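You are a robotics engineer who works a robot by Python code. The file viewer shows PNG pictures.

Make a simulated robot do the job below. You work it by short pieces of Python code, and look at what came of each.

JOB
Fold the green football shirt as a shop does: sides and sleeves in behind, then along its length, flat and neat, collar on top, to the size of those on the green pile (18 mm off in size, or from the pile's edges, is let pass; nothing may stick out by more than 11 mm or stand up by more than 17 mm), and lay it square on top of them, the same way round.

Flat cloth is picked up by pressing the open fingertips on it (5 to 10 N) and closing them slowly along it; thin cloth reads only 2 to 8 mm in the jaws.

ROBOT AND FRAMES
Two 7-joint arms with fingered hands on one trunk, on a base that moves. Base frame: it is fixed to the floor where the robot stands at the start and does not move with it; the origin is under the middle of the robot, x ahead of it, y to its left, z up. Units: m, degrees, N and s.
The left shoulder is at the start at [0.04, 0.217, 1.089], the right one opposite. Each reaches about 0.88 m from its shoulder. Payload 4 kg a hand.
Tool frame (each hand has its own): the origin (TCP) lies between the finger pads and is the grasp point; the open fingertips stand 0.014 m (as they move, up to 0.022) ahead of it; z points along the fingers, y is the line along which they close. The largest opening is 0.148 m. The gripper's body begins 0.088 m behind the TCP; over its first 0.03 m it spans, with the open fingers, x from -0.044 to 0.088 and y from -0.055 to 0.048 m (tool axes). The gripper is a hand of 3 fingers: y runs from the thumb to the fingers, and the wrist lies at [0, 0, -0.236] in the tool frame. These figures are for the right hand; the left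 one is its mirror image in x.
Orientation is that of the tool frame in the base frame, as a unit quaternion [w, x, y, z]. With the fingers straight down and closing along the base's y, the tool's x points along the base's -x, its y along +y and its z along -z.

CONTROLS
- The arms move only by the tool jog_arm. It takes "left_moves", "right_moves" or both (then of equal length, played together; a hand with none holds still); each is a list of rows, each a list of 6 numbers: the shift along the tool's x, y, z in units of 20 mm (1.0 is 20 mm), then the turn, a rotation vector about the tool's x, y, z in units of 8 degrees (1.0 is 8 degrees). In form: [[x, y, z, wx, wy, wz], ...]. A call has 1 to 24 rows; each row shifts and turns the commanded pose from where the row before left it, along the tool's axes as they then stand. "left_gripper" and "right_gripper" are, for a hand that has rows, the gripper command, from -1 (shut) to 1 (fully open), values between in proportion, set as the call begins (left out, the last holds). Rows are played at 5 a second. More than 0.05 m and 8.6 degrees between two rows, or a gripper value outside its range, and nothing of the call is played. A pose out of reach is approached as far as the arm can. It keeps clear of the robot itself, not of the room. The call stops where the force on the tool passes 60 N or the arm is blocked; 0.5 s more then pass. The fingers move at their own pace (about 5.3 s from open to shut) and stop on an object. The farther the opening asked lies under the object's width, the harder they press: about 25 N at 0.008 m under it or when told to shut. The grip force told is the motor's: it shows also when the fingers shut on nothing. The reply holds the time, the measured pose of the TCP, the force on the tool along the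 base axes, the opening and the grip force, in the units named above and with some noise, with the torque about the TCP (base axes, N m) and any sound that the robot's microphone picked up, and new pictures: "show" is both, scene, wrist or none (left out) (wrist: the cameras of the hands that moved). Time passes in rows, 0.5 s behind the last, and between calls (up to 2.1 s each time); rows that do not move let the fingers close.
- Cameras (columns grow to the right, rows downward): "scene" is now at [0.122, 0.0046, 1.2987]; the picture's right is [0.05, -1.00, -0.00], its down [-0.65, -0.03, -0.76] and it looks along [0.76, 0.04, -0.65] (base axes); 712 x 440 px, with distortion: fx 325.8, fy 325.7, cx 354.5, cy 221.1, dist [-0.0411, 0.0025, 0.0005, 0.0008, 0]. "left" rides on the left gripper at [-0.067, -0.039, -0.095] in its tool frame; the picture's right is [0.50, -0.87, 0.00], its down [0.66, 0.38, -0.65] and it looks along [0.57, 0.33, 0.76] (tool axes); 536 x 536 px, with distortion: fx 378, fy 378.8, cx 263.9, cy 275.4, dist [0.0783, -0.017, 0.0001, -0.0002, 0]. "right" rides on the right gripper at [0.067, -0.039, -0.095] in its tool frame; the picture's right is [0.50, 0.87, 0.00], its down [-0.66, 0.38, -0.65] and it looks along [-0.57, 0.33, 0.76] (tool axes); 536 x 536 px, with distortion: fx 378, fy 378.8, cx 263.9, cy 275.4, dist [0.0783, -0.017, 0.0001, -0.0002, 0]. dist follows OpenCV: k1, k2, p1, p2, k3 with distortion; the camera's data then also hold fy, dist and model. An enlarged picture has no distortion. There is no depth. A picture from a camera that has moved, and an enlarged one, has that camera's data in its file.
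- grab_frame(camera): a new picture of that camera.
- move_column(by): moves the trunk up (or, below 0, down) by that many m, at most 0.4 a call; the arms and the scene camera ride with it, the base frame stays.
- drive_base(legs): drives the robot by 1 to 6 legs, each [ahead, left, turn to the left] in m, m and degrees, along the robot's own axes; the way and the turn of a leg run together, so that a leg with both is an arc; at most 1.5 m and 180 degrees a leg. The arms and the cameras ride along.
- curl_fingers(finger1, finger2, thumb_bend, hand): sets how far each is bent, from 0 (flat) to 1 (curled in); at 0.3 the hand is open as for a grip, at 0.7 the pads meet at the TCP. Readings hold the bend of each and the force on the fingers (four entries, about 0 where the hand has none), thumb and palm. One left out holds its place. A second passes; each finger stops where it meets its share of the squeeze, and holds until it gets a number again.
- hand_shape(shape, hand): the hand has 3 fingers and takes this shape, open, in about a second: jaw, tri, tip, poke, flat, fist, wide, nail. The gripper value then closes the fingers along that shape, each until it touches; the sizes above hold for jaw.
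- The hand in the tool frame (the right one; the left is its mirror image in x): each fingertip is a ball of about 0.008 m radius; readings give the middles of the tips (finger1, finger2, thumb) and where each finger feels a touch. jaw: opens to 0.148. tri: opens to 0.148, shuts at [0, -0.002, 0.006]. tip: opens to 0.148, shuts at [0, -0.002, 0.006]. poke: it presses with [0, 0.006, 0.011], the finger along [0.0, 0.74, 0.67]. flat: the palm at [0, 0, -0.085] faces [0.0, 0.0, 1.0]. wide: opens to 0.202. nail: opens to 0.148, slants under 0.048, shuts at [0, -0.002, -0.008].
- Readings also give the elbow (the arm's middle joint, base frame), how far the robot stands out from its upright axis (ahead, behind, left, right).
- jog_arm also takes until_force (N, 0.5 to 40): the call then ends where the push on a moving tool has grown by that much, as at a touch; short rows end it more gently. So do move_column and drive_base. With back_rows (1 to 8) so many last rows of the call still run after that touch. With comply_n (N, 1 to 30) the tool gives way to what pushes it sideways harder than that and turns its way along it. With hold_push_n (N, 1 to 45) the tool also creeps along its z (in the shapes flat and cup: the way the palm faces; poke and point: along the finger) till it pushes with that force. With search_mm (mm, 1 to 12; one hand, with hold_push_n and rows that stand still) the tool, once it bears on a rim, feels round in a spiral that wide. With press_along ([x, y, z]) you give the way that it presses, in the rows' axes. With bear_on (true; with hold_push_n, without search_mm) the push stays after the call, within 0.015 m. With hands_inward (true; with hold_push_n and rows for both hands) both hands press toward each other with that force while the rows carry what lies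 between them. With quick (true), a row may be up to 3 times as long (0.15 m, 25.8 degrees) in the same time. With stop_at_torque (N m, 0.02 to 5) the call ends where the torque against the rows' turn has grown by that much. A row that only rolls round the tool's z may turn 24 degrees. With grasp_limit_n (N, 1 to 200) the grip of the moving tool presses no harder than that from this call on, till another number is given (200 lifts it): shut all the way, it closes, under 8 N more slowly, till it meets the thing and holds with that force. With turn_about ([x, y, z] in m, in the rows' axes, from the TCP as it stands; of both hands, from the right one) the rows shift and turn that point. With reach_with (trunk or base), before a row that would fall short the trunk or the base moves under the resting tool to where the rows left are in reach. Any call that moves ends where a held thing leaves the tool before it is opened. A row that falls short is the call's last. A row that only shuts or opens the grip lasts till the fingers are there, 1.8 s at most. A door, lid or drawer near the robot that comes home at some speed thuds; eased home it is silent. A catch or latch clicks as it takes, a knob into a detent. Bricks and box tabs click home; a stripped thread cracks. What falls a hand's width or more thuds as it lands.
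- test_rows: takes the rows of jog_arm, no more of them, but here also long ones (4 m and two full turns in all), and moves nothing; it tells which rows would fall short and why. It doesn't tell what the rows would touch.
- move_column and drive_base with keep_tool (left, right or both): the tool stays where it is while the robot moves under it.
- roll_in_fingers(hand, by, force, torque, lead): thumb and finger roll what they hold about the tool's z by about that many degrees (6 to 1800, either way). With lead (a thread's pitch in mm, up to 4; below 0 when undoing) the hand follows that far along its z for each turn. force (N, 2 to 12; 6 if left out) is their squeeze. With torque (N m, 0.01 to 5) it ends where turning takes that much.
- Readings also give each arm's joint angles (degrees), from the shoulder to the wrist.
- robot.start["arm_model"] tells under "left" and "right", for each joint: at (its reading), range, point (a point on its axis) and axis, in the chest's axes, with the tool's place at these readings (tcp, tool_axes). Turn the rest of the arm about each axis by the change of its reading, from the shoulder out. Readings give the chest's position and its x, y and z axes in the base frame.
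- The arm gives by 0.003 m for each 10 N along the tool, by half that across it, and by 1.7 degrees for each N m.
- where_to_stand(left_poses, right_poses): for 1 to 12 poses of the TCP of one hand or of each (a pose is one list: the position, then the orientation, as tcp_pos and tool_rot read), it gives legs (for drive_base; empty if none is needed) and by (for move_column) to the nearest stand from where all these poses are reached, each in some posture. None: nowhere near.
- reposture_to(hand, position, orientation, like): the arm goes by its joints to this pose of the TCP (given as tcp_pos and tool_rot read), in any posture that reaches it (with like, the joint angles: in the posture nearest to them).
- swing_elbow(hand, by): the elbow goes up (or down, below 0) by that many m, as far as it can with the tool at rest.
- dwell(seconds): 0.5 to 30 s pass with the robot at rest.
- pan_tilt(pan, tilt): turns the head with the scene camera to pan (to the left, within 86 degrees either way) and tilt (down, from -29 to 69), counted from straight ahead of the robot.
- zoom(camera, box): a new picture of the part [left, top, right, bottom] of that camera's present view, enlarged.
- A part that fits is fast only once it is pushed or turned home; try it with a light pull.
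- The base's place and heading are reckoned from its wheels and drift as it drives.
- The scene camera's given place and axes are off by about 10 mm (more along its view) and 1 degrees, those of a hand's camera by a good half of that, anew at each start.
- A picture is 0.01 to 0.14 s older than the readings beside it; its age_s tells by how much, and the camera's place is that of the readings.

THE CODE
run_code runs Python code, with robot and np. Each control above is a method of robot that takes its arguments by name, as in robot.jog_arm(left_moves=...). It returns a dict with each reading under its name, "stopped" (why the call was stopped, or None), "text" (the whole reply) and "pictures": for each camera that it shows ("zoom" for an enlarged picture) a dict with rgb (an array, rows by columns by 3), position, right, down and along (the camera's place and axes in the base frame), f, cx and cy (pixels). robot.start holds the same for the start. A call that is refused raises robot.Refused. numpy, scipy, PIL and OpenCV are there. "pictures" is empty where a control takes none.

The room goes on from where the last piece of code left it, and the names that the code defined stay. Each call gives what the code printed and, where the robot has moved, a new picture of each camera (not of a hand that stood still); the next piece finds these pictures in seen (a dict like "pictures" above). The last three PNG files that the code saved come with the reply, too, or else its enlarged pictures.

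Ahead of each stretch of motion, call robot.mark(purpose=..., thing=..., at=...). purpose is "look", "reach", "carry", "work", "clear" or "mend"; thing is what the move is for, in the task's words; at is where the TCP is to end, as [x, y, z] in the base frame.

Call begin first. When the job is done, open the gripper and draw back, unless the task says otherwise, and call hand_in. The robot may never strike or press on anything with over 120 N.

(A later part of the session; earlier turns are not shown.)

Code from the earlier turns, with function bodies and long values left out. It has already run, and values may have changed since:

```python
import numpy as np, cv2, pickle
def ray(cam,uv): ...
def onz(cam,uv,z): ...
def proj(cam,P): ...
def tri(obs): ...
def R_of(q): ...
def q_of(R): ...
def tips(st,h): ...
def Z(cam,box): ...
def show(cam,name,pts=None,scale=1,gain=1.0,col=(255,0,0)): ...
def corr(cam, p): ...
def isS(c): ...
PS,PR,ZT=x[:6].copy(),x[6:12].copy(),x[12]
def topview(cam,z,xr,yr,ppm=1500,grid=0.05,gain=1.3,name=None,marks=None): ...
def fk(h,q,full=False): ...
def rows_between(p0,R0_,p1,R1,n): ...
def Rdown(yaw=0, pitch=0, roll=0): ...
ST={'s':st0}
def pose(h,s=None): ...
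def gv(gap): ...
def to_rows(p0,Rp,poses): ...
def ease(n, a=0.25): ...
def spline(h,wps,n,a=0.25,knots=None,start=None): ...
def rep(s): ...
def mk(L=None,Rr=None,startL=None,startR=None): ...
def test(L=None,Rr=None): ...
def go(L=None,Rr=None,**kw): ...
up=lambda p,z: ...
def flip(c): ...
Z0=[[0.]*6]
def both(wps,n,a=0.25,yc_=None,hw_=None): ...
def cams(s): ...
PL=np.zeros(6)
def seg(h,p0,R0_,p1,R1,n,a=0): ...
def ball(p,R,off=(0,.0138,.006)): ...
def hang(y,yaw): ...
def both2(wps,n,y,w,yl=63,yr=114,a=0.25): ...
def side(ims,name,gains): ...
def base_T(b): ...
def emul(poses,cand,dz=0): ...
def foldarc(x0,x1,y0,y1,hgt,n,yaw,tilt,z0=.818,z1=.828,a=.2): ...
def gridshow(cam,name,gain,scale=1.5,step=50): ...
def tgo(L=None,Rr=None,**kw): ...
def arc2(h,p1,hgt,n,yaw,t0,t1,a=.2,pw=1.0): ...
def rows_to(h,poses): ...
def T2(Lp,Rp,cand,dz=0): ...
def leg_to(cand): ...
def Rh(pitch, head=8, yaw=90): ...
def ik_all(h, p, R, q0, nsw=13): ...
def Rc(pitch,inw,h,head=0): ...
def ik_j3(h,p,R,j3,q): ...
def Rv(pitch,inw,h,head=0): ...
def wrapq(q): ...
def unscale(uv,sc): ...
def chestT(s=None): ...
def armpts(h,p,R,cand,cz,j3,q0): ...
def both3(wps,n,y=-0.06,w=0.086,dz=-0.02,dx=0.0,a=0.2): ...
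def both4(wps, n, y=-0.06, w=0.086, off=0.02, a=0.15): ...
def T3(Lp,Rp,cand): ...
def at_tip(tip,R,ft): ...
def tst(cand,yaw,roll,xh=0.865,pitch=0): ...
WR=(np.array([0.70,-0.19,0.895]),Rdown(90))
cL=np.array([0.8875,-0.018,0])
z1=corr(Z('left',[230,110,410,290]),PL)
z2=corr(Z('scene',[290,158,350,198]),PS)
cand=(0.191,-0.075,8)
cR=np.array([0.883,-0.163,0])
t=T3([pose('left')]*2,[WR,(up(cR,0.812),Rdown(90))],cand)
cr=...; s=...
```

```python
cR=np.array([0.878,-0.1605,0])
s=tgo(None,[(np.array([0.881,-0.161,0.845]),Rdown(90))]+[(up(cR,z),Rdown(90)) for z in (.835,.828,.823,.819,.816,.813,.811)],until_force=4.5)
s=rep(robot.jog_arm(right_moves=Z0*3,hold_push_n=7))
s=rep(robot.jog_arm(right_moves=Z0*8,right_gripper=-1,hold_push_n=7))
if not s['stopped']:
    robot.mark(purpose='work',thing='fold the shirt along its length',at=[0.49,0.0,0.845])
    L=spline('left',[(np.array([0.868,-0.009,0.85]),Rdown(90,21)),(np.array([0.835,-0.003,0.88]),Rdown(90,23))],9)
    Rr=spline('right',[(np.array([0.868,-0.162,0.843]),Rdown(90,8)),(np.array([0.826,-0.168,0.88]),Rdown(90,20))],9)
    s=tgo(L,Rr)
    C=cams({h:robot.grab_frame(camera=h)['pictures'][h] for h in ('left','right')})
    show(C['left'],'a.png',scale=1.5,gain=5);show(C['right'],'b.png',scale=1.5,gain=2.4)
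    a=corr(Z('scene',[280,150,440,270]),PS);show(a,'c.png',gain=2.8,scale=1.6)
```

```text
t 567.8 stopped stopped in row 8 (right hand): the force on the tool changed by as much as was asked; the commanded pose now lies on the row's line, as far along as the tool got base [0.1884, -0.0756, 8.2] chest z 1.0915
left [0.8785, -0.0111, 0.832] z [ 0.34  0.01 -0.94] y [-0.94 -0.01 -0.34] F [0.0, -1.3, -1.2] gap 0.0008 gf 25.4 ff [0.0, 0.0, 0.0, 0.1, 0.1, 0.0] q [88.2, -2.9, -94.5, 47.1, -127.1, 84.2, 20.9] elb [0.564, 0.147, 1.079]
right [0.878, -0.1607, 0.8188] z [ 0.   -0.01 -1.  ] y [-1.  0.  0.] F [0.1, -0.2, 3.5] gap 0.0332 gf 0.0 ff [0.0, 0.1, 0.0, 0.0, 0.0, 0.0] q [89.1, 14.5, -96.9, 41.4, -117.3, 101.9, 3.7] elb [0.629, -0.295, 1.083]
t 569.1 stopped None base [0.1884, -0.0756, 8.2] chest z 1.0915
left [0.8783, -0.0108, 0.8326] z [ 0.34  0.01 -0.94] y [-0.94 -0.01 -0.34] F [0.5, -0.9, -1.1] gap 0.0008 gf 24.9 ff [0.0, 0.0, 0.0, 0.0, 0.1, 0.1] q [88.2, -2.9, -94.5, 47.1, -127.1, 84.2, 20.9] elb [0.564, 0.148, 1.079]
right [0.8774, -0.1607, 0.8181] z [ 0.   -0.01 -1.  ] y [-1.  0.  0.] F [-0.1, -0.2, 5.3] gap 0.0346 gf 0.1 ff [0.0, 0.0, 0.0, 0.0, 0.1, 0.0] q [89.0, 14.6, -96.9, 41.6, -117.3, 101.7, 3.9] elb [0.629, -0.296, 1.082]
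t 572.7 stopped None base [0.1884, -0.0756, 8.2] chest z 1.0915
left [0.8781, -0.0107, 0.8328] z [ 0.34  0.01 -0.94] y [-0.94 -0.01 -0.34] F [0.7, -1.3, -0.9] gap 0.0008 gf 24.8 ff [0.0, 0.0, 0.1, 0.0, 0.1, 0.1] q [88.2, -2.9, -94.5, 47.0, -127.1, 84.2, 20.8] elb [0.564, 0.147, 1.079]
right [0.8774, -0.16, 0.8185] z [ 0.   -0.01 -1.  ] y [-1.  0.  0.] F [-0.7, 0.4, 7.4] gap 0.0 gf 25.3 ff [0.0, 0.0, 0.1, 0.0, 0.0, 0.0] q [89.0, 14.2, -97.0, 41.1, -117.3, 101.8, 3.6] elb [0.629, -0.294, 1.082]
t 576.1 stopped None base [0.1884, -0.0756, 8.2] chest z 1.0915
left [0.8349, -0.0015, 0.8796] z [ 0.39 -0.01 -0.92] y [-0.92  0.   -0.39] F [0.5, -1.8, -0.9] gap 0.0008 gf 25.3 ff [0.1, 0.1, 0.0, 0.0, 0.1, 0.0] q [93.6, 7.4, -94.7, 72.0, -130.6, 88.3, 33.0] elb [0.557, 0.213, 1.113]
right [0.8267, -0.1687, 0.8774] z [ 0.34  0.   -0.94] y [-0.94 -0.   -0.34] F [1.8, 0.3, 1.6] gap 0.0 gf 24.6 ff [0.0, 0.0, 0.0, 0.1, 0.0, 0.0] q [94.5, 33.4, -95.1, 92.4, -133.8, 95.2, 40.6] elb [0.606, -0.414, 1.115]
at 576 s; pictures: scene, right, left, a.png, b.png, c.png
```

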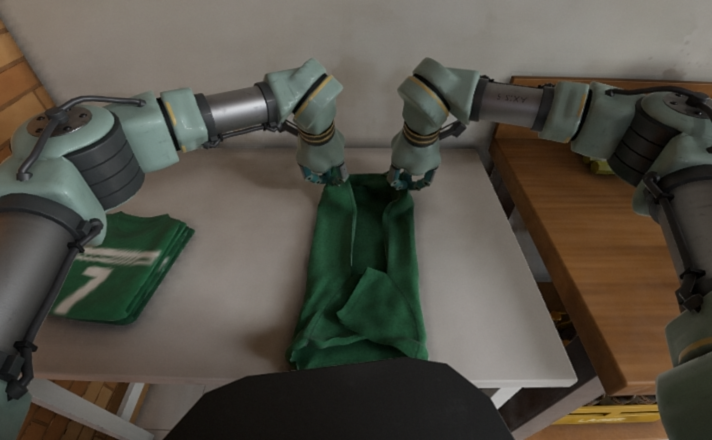

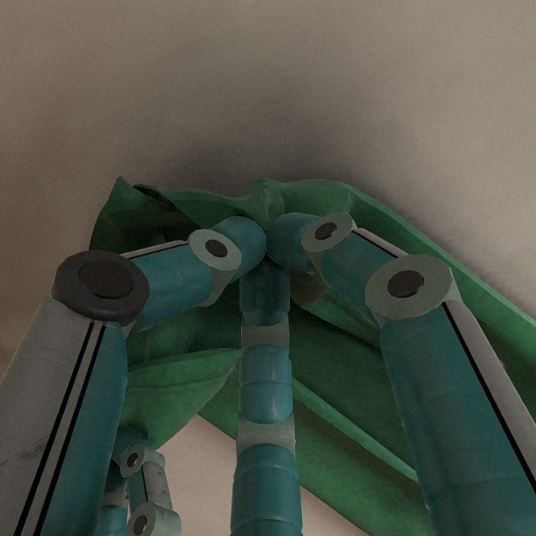

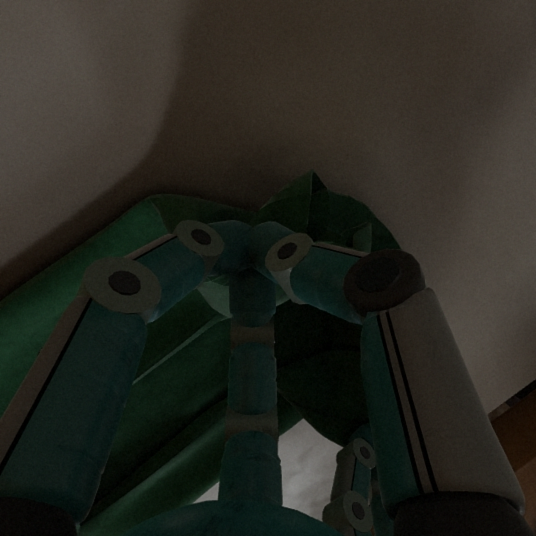

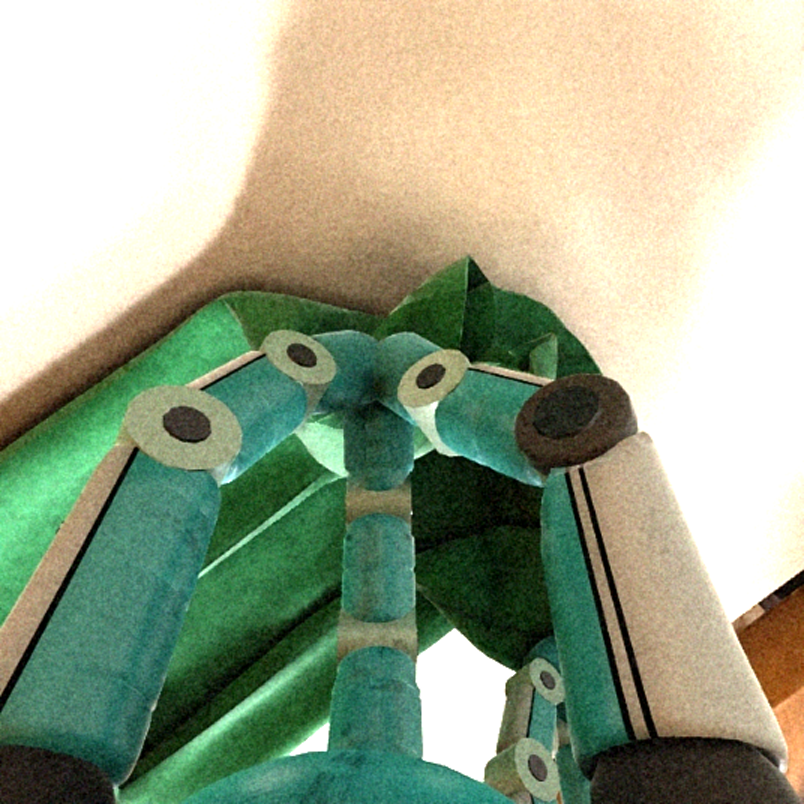

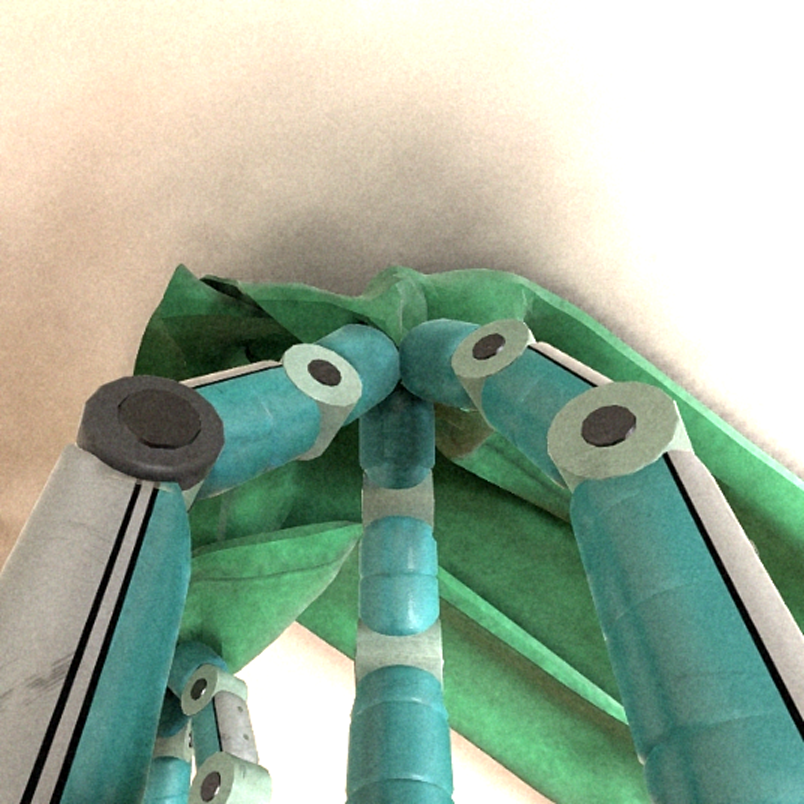

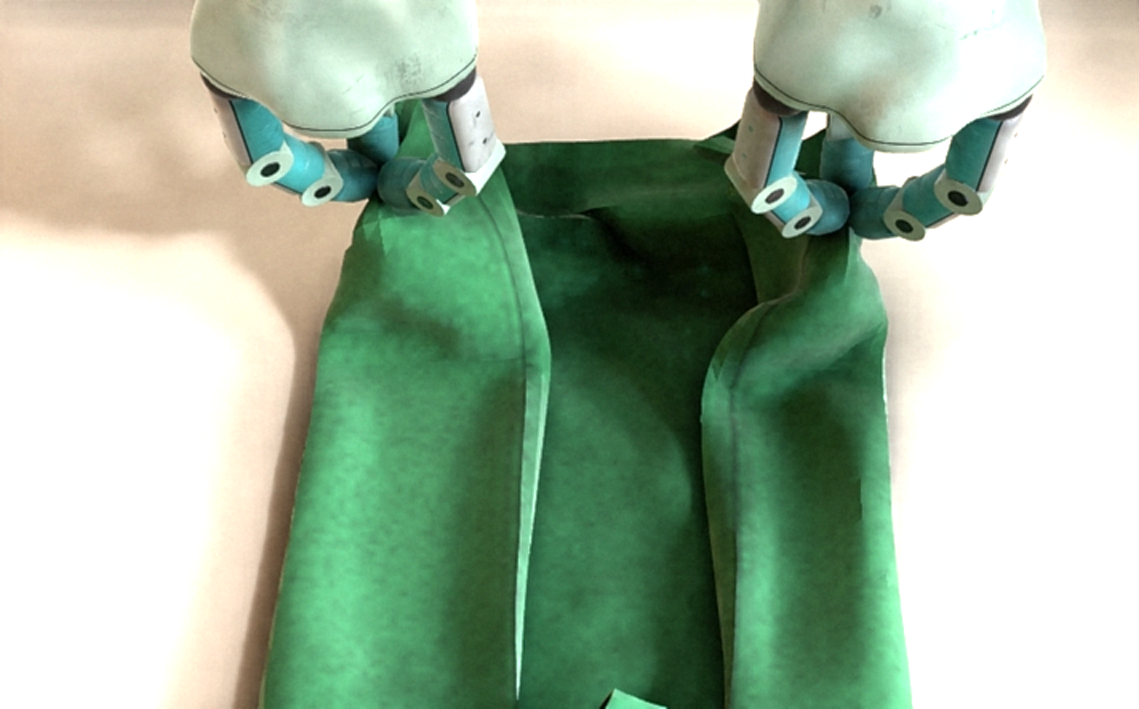

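```python
b=ST['s']['robot x, y, heading']
L=spline('left',[(np.array([0.795,0.008,0.905]),Rdown(90,25)),(np.array([0.745,0.014,0.92]),Rdown(90,27))],9)
Rr=spline('right',[(np.array([0.788,-0.179,0.905]),Rdown(90,24)),(np.array([0.74,-0.184,0.92]),Rdown(90,27))],9)
for cand in ((0.05,-0.0756,8.2),(0.07,-0.0756,8.2)):
    Lp=[(np.array([0.62,0.015,0.92]),Rdown(90,27)),(np.array([0.55,0.016,0.895]),Rdown(90,36)),(np.array([0.50,0.016,0.843]),Rdown(90,44)),(np.array([0.6,0.005,0.89]),Rdown(90,10)),(np.array([0.675,0.0,0.815]),Rdown(90))]
    Rp=[(np.array([0.62,-0.182,0.92]),Rdown(90,27)),(np.array([0.55,-0.18,0.895]),Rdown(90,36)),(np.array([0.50,-0.178,0.843]),Rdown(90,44)),(np.array([0.6,-0.165,0.89]),Rdown(90,10)),(np.array([0.67,-0.16,0.815]),Rdown(90))]
    print(cand,T3(Lp,Rp,cand))
s=tgo(L,Rr)
C=cams({h:robot.grab_frame(camera=h)['pictures'][h] for h in ('left','right')})
show(C['left'],'a.png',scale=1.5,gain=5);show(C['right'],'b.png',scale=1.5,gain=2.4)
a=corr(Z('scene',[265,150,455,300]),PS);show(a,'c.png',gain=2.8,scale=1.6)
```

```text
(0.05, -0.0756, 8.2) left hand would fall short: row 3 (row 3: joint 5 at its end (1 is at the shoulder); short by 0.009 m and 1.0 degrees) | right hand would fall short: row 3 (row 3: joint 4, 5 at its end (1 is at the shoulder); short by 0.032 m and 4.0 degrees) | 
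(0.07, -0.0756, 8.2) left hand would fall short: row 3 (row 3: joint 5 at its end (1 is at the shoulder); short by 0.016 m and 2.0 degrees) | right hand would fall short: row 3 (row 3: joint 4, 5 at its end (1 is at the shoulder); short by 0.053 m and 6.0 degrees) | 
t 578.7 stopped None base [0.1884, -0.0756, 8.2] chest z 1.0915
left [0.7444, 0.0141, 0.9197] z [ 0.45  0.01 -0.89] y [-0.89 -0.   -0.45] F [0.9, -1.8, -1.9] gap 0.0008 gf 24.8 ff [0.0, 0.0, 0.1, 0.1, 0.0, 0.0] q [99.6, 17.5, -95.4, 102.6, -137.5, 95.8, 50.3] elb [0.535, 0.274, 1.149]
right [0.74, -0.1841, 0.9193] z [ 0.46 -0.   -0.89] y [-0.89  0.   -0.46] F [3.4, 0.7, 2.2] gap 0.0 gf 25.2 ff [0.0, 0.1, 0.0, 0.0, 0.0, 0.0] q [100.4, 41.2, -95.8, 120.1, -142.7, 103.8, 56.1] elb [0.582, -0.46, 1.142]
at 579 s; pictures: scene, right, left, a.png, b.png, c.png
```

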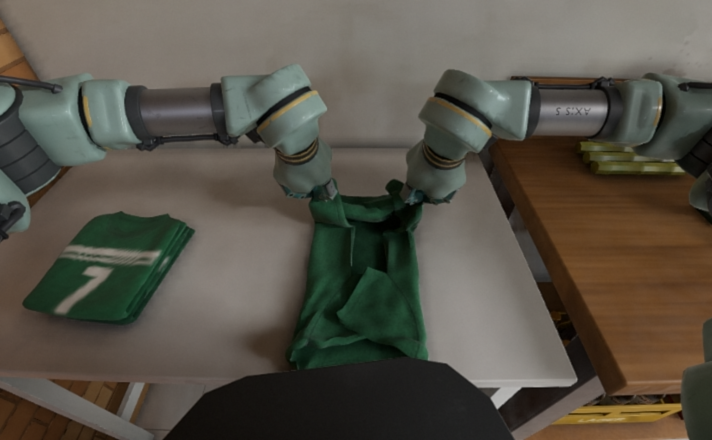

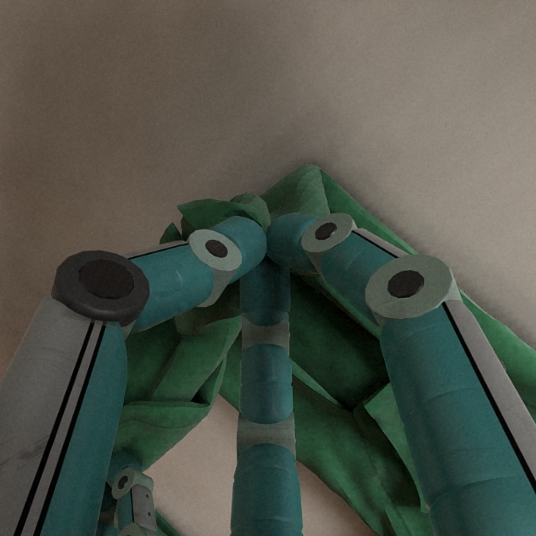

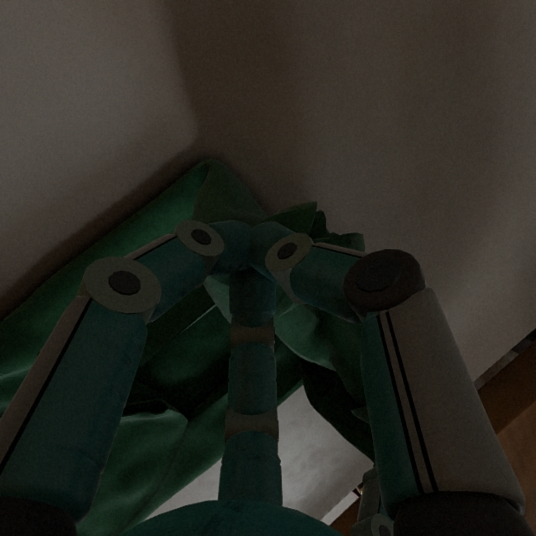

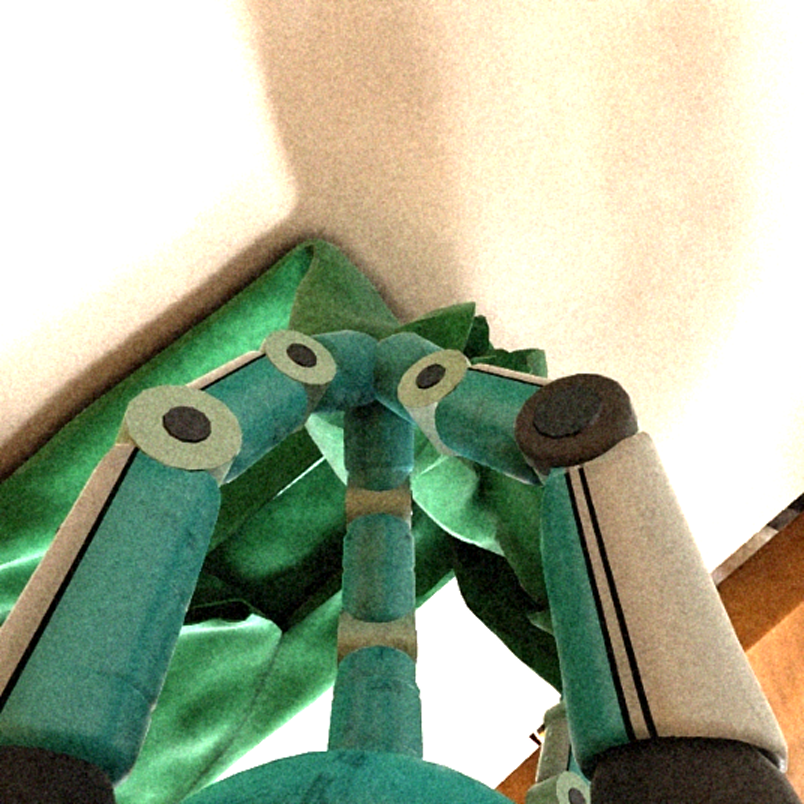

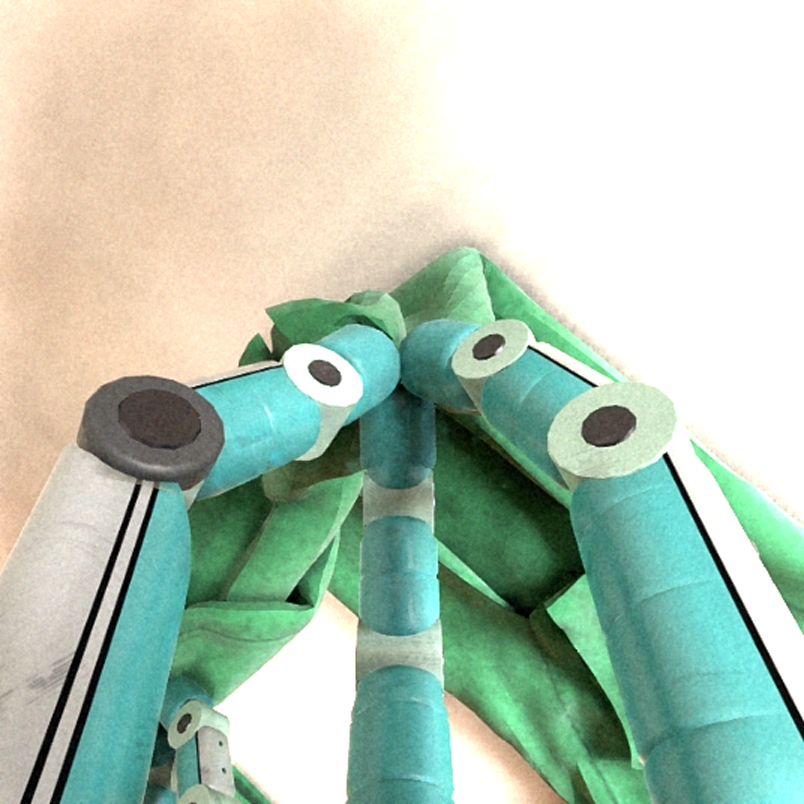

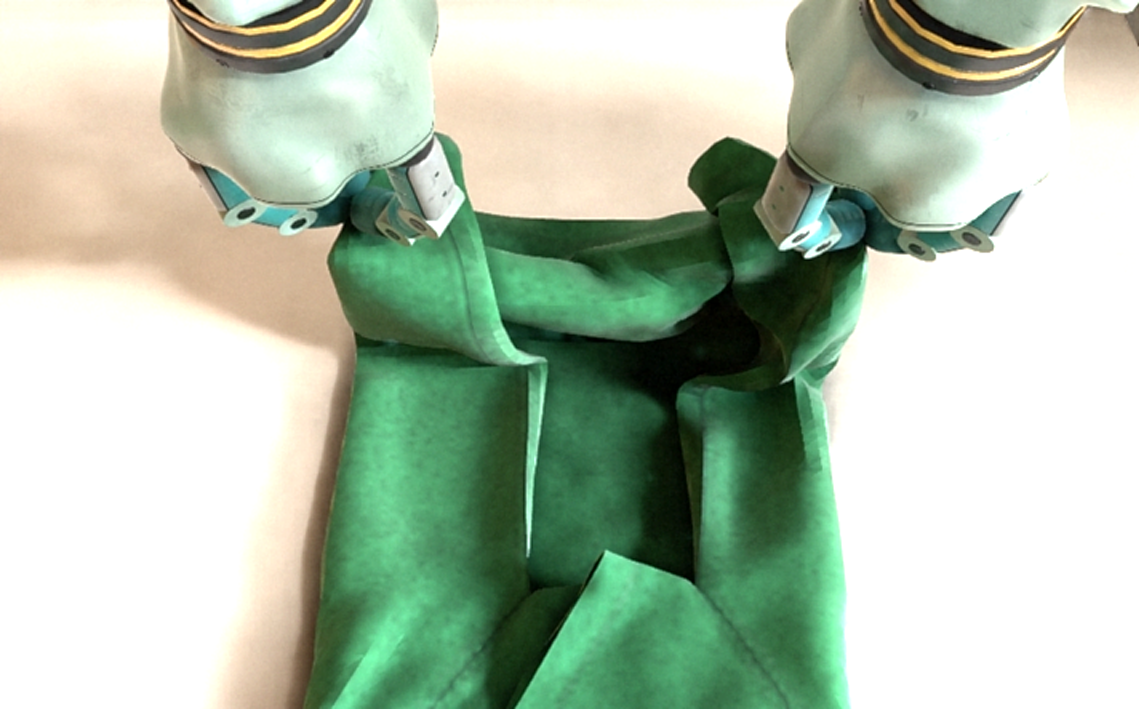

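```python
cand=(0.05,-0.082,0)
for pe in (40,36,32):
    Lp=[pose('left'),(np.array([0.62,0.018,0.92]),Rdown(90,30)),(np.array([0.55,0.018,0.895]),Rdown(90,pe-3)),(np.array([0.497,0.016,0.843]),Rdown(90,pe)),(np.array([0.6,0.005,0.89]),Rdown(90,10)),(np.array([0.69,0.0,0.815]),Rdown(90))]
    Rp=[pose('right'),(np.array([0.62,-0.185,0.92]),Rdown(90,30)),(np.array([0.55,-0.182,0.895]),Rdown(90,pe-3)),(np.array([0.497,-0.178,0.843]),Rdown(90,pe)),(np.array([0.6,-0.165,0.89]),Rdown(90,10)),(np.array([0.685,-0.16,0.815]),Rdown(90))]
    t=T3(Lp,Rp,cand);print(pe,t)
    if t.startswith('every'): break
if t.startswith('every'):
    s=rep(robot.drive_base(legs=[leg_to(cand)],keep_tool='both'))
    s=rep(robot.pan_tilt(pan=0,tilt=42))
```

```text
40 every row is in reach | 
t 585.4 stopped None base [0.0491, -0.0877, 1.0] chest z 1.0915
left [0.7396, 0.017, 0.92] z [ 0.46  0.01 -0.89] y [-0.89 -0.   -0.46] F [0.2, -1.4, -1.3] gap 0.0008 gf 25.1 ff [0.0, 0.0, 0.1, 0.0, 0.0, 0.0] q [97.2, 18.7, -95.3, 73.8, -131.7, 87.8, 32.4] elb [0.438, 0.222, 1.134]
right [0.7364, -0.181, 0.9195] z [ 0.46 -0.   -0.89] y [-0.89 -0.   -0.46] F [2.9, 0.1, 1.9] gap 0.0 gf 25.5 ff [0.1, 0.1, 0.1, 0.0, 0.1, 0.0] q [96.0, 20.0, -93.1, 76.3, -134.9, 90.2, 33.0] elb [0.444, -0.396, 1.128]
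t 586.5 stopped None base [0.0491, -0.0877, 1.0] chest z 1.0915
left [0.7399, 0.0171, 0.9197] z [ 0.46  0.01 -0.89] y [-0.89 -0.   -0.46] F [-0.2, -1.5, -1.2] gap 0.0008 gf 25.1 ff [0.0, 0.1, 0.1, 0.0, 0.0, 0.1] q [97.2, 18.7, -95.3, 73.8, -131.7, 87.8, 32.4] elb [0.438, 0.222, 1.134]
right [0.7368, -0.1812, 0.9194] z [ 0.46 -0.   -0.89] y [-0.89 -0.   -0.46] F [3.1, 0.0, 1.9] gap 0.0 gf 25.4 ff [0.0, 0.0, 0.0, 0.0, 0.0, 0.0] q [96.0, 20.0, -93.1, 76.3, -134.9, 90.2, 32.9] elb [0.444, -0.396, 1.128]
at 587 s; pictures: scene, right, left
```

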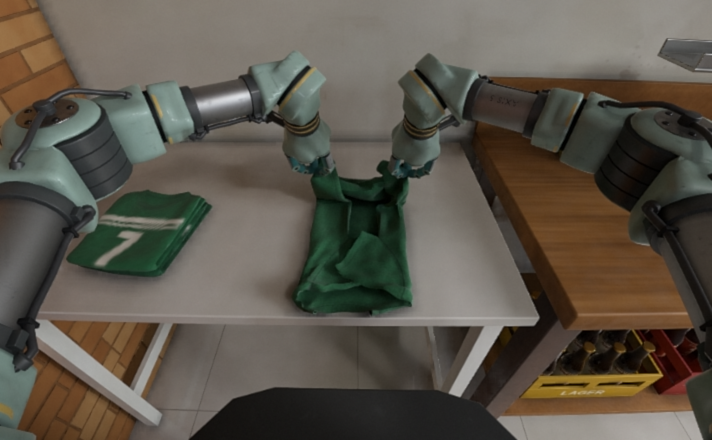

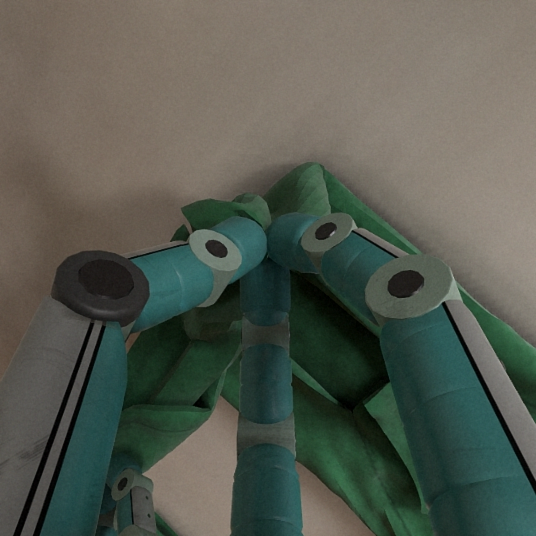

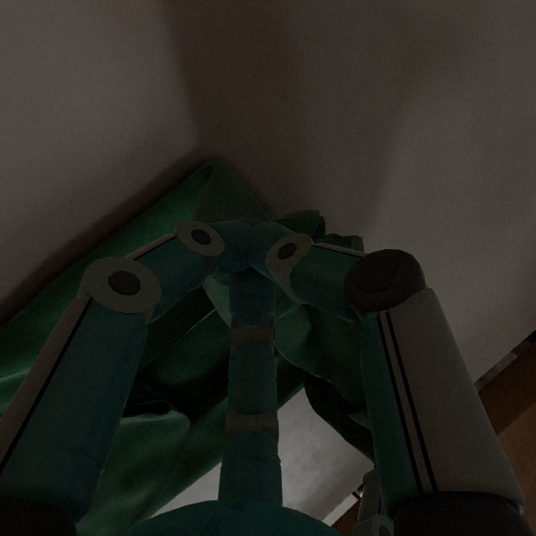

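```python
a=corr(Z('scene',[280,225,430,325]),PS);show(a,'a.png',gain=2.8,scale=1.8)
topview(a,0.810,(0.42,0.70),(-0.22,0.07),ppm=3300,gain=2.8,name='b.png',grid=.02)
a2=corr(Z('scene',[280,140,440,250]),PS);show(a2,'c.png',gain=2.8,scale=1.7)
```

```text
at 587 s; pictures: a.png, b.png, c.png
```

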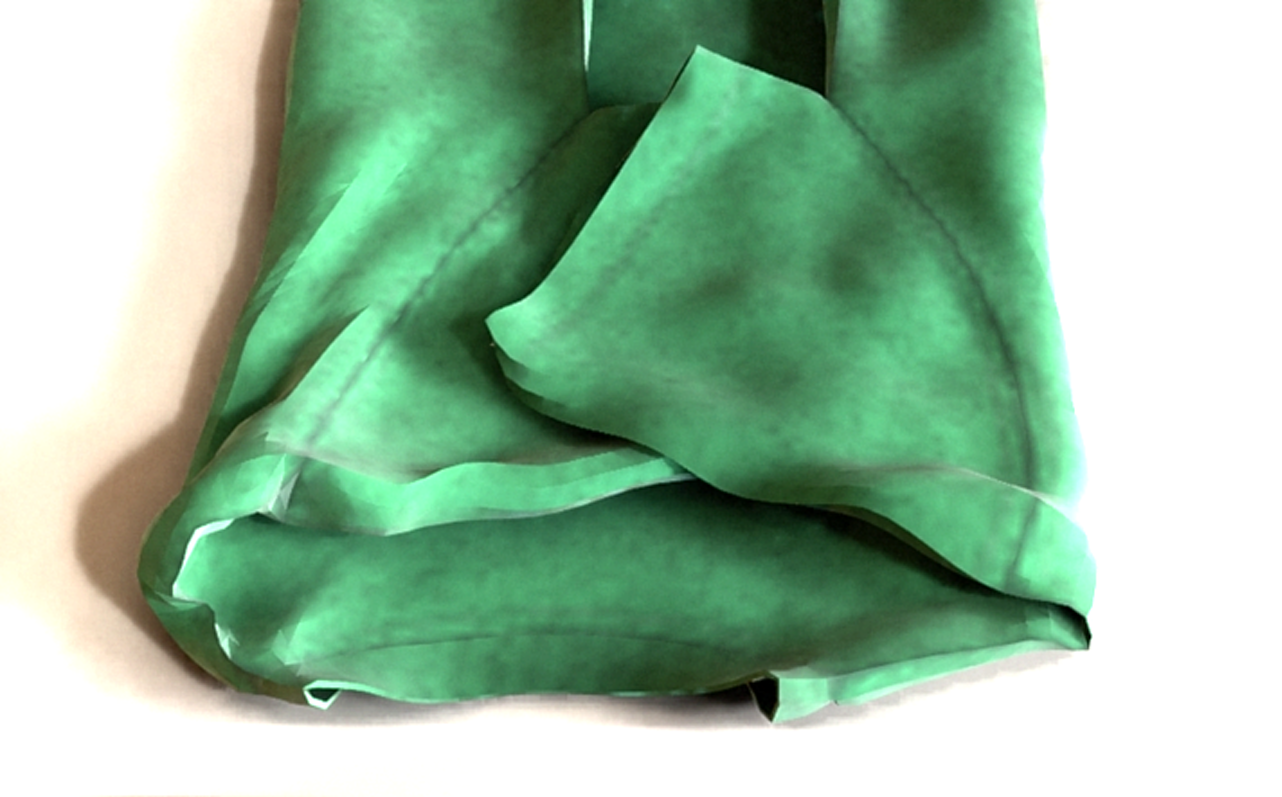

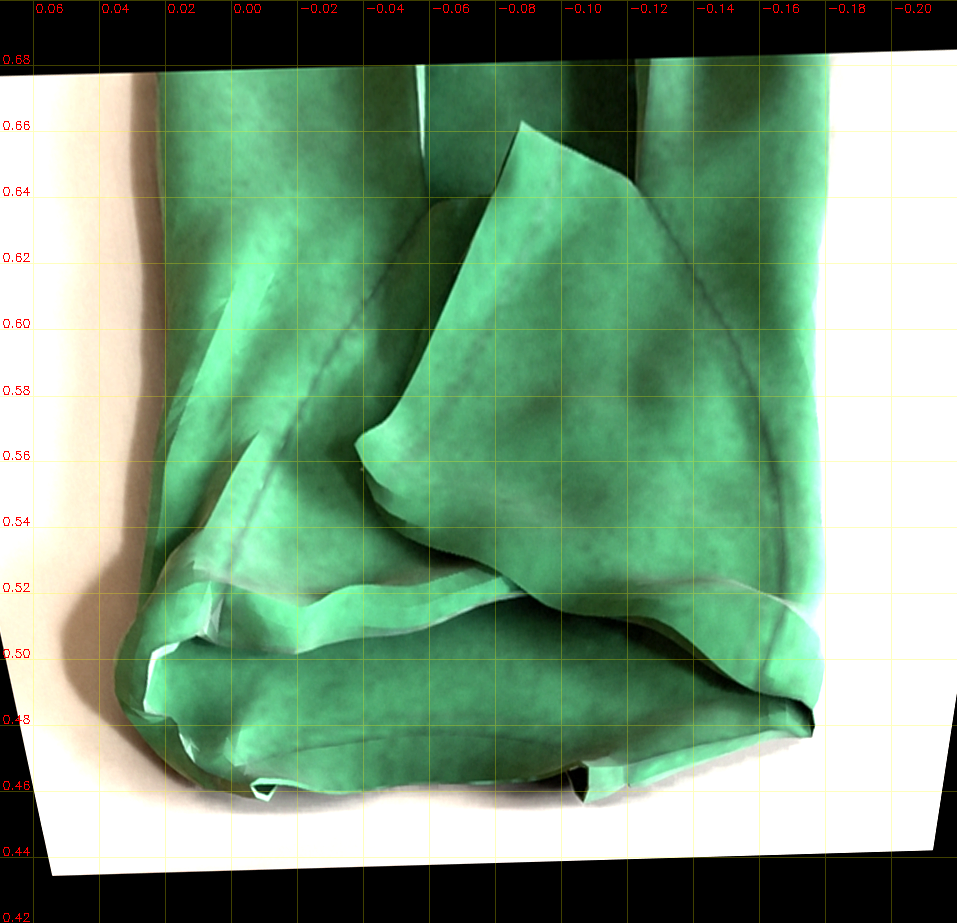

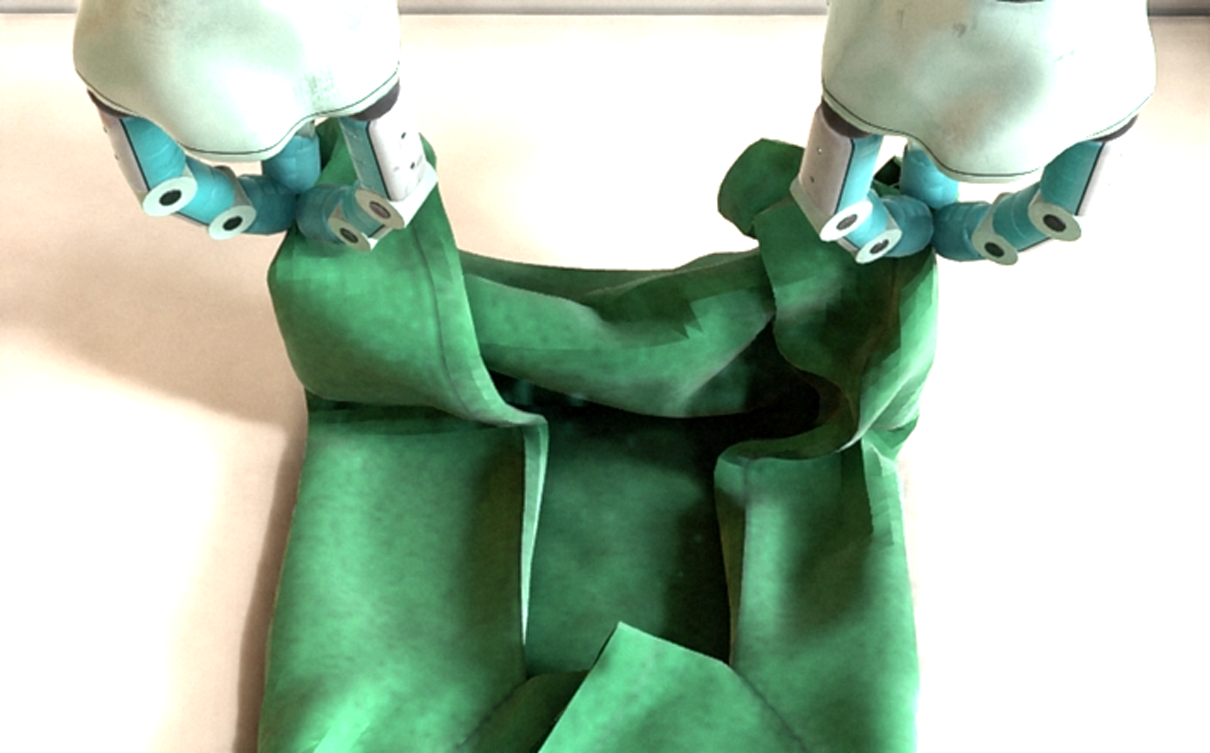

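```python
L=spline('left',[(np.array([0.66,0.019,0.925]),Rdown(90,30)),(np.array([0.60,0.02,0.915]),Rdown(90,34)),(np.array([0.555,0.02,0.893]),Rdown(90,37))],14)
Rr=spline('right',[(np.array([0.658,-0.183,0.925]),Rdown(90,30)),(np.array([0.60,-0.182,0.915]),Rdown(90,34)),(np.array([0.555,-0.180,0.893]),Rdown(90,37))],14)
s=tgo(L,Rr)
C=cams({h:robot.grab_frame(camera=h)['pictures'][h] for h in ('left','right')})
PP=[[0.682,y,0.815] for y in (0.02,-0.03,-0.08,-0.13,-0.18)]
show(C['left'],'a.png',scale=1.5,gain=5,pts=PP);show(C['right'],'b.png',scale=1.5,gain=2.4,pts=PP)
a=corr(Z('scene',[260,180,450,325]),PS);show(a,'c.png',gain=2.8,scale=1.7,pts=PP)
```

```text
t 590.5 stopped None base [0.049, -0.0877, 1.0] chest z 1.0915
left [0.5545, 0.0192, 0.8932] z [ 0.6 -0.  -0.8] y [-0.8  0.  -0.6] F [0.2, -1.8, -2.1] gap 0.0008 gf 25.2 ff [0.0, 0.0, 0.0, 0.1, 0.0, 0.0] q [98.5, 30.8, -102.1, 129.1, -158.5, 103.2, 69.5] elb [0.411, 0.295, 1.135]
right [0.5547, -0.181, 0.8928] z [ 0.6  0.  -0.8] y [-0.8 -0.  -0.6] F [3.3, 0.2, 3.0] gap 0.0 gf 24.9 ff [0.0, 0.0, 0.1, 0.0, 0.0, 0.0] q [97.1, 30.2, -100.4, 129.2, -160.1, 106.5, 68.8] elb [0.422, -0.458, 1.1279]
at 591 s; pictures: scene, right, left, a.png, b.png, c.png
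```

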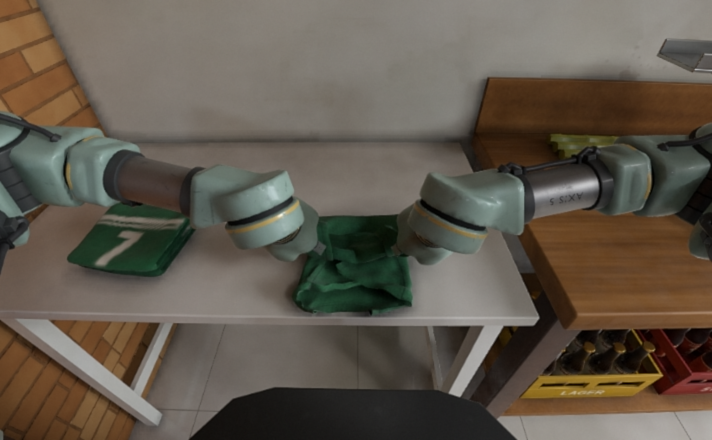

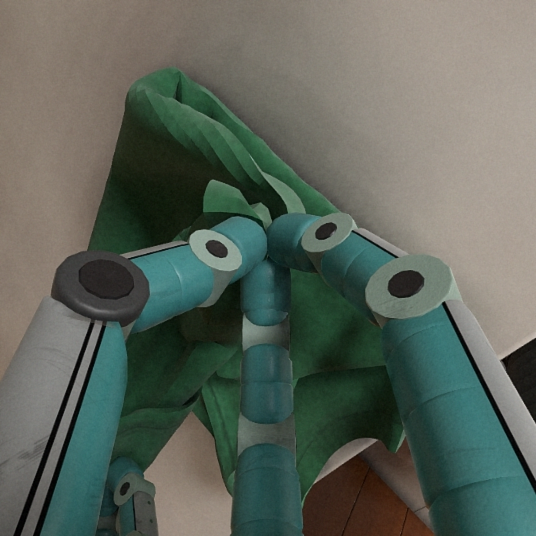

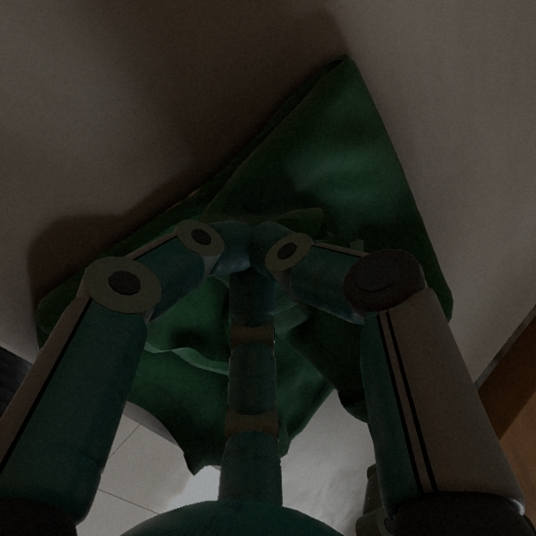

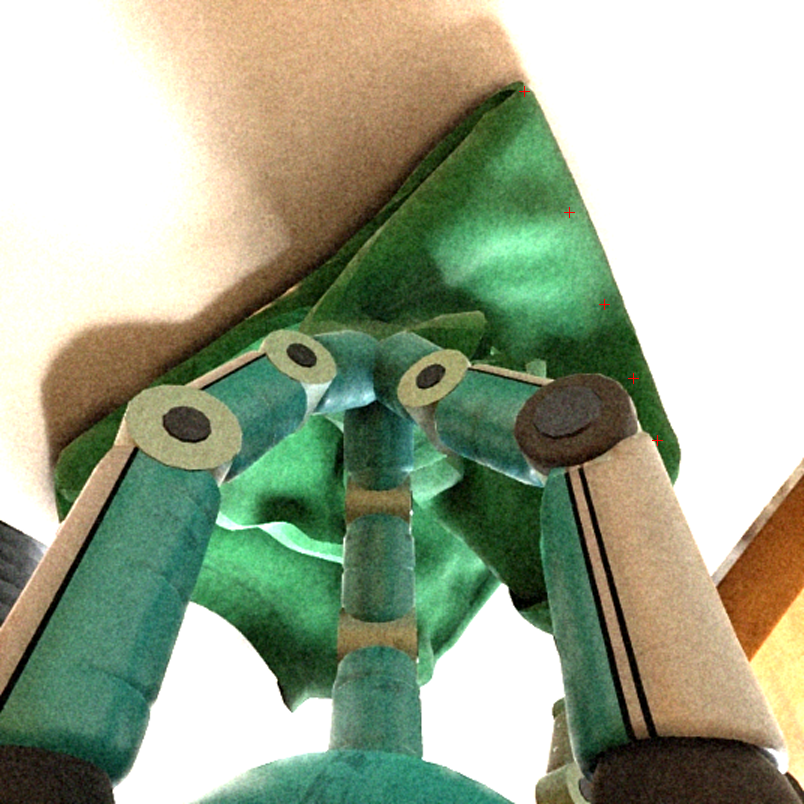

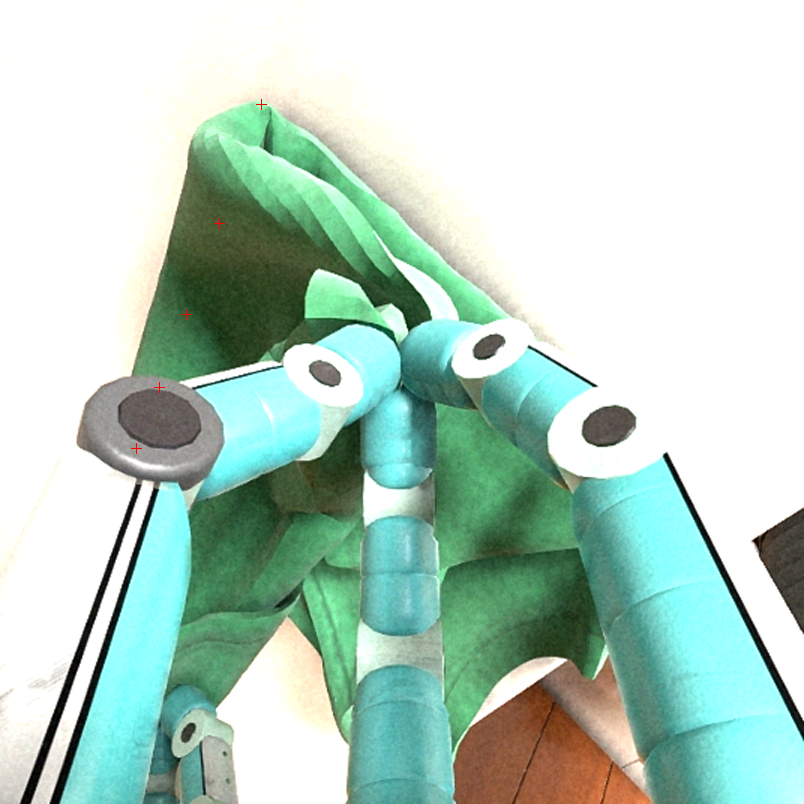

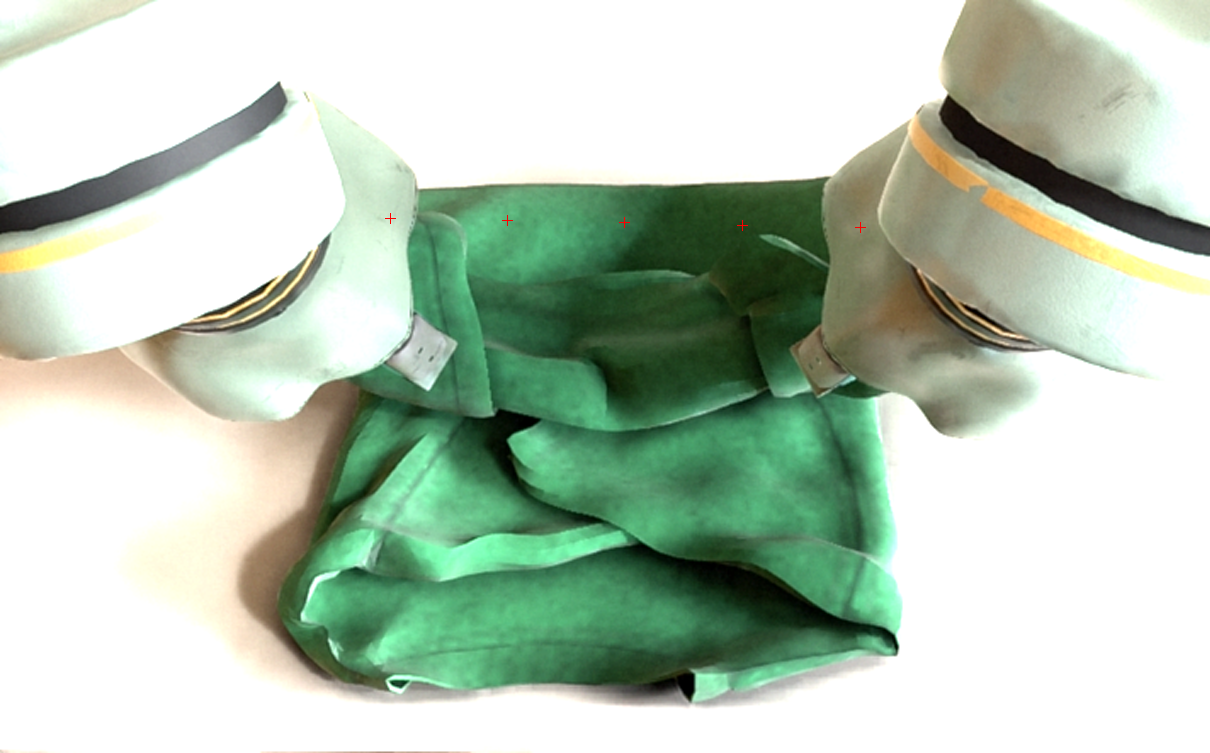

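```python
L=spline('left',[(np.array([0.535,0.018,0.868]),Rdown(90,39)),(np.array([0.522,0.015,0.846]),Rdown(90,40))],7)
Rr=spline('right',[(np.array([0.533,-0.177,0.868]),Rdown(90,39)),(np.array([0.517,-0.172,0.845]),Rdown(90,40))],7)
s=tgo(L,Rr)
C=cams({h:robot.grab_frame(camera=h)['pictures'][h] for h in ('left','right')})
show(C['left'],'a.png',scale=1.5,gain=5,pts=PP);show(C['right'],'b.png',scale=1.5,gain=2.4,pts=PP)
a=corr(Z('scene',[260,180,450,325]),PS);show(a,'c.png',gain=2.8,scale=1.7,pts=PP)
```

```text
t 595.2 stopped None base [0.049, -0.0877, 1.0] chest z 1.091
left [0.5227, 0.015, 0.8466] z [ 0.64 -0.   -0.77] y [-0.77 -0.   -0.64] F [0.0, -1.6, -1.8] gap 0.0008 gf 24.4 ff [0.0, 0.0, 0.0, 0.0, 0.0, 0.1] q [110.2, 19.5, -129.0, 135.5, -163.8, 89.7, 102.3] elb [0.422, 0.233, 1.196]
right [0.5172, -0.1725, 0.845] z [ 0.64 -0.   -0.77] y [-0.77  0.   -0.64] F [4.6, -0.1, 2.7] gap 0.0 gf 25.4 ff [0.0, 0.1, 0.0, 0.0, 0.0, 0.1] q [109.9, 16.9, -128.7, 136.1, -163.9, 92.6, 104.6] elb [0.434, -0.384, 1.196]
at 596 s; pictures: scene, right, left, a.png, b.png, c.png
```

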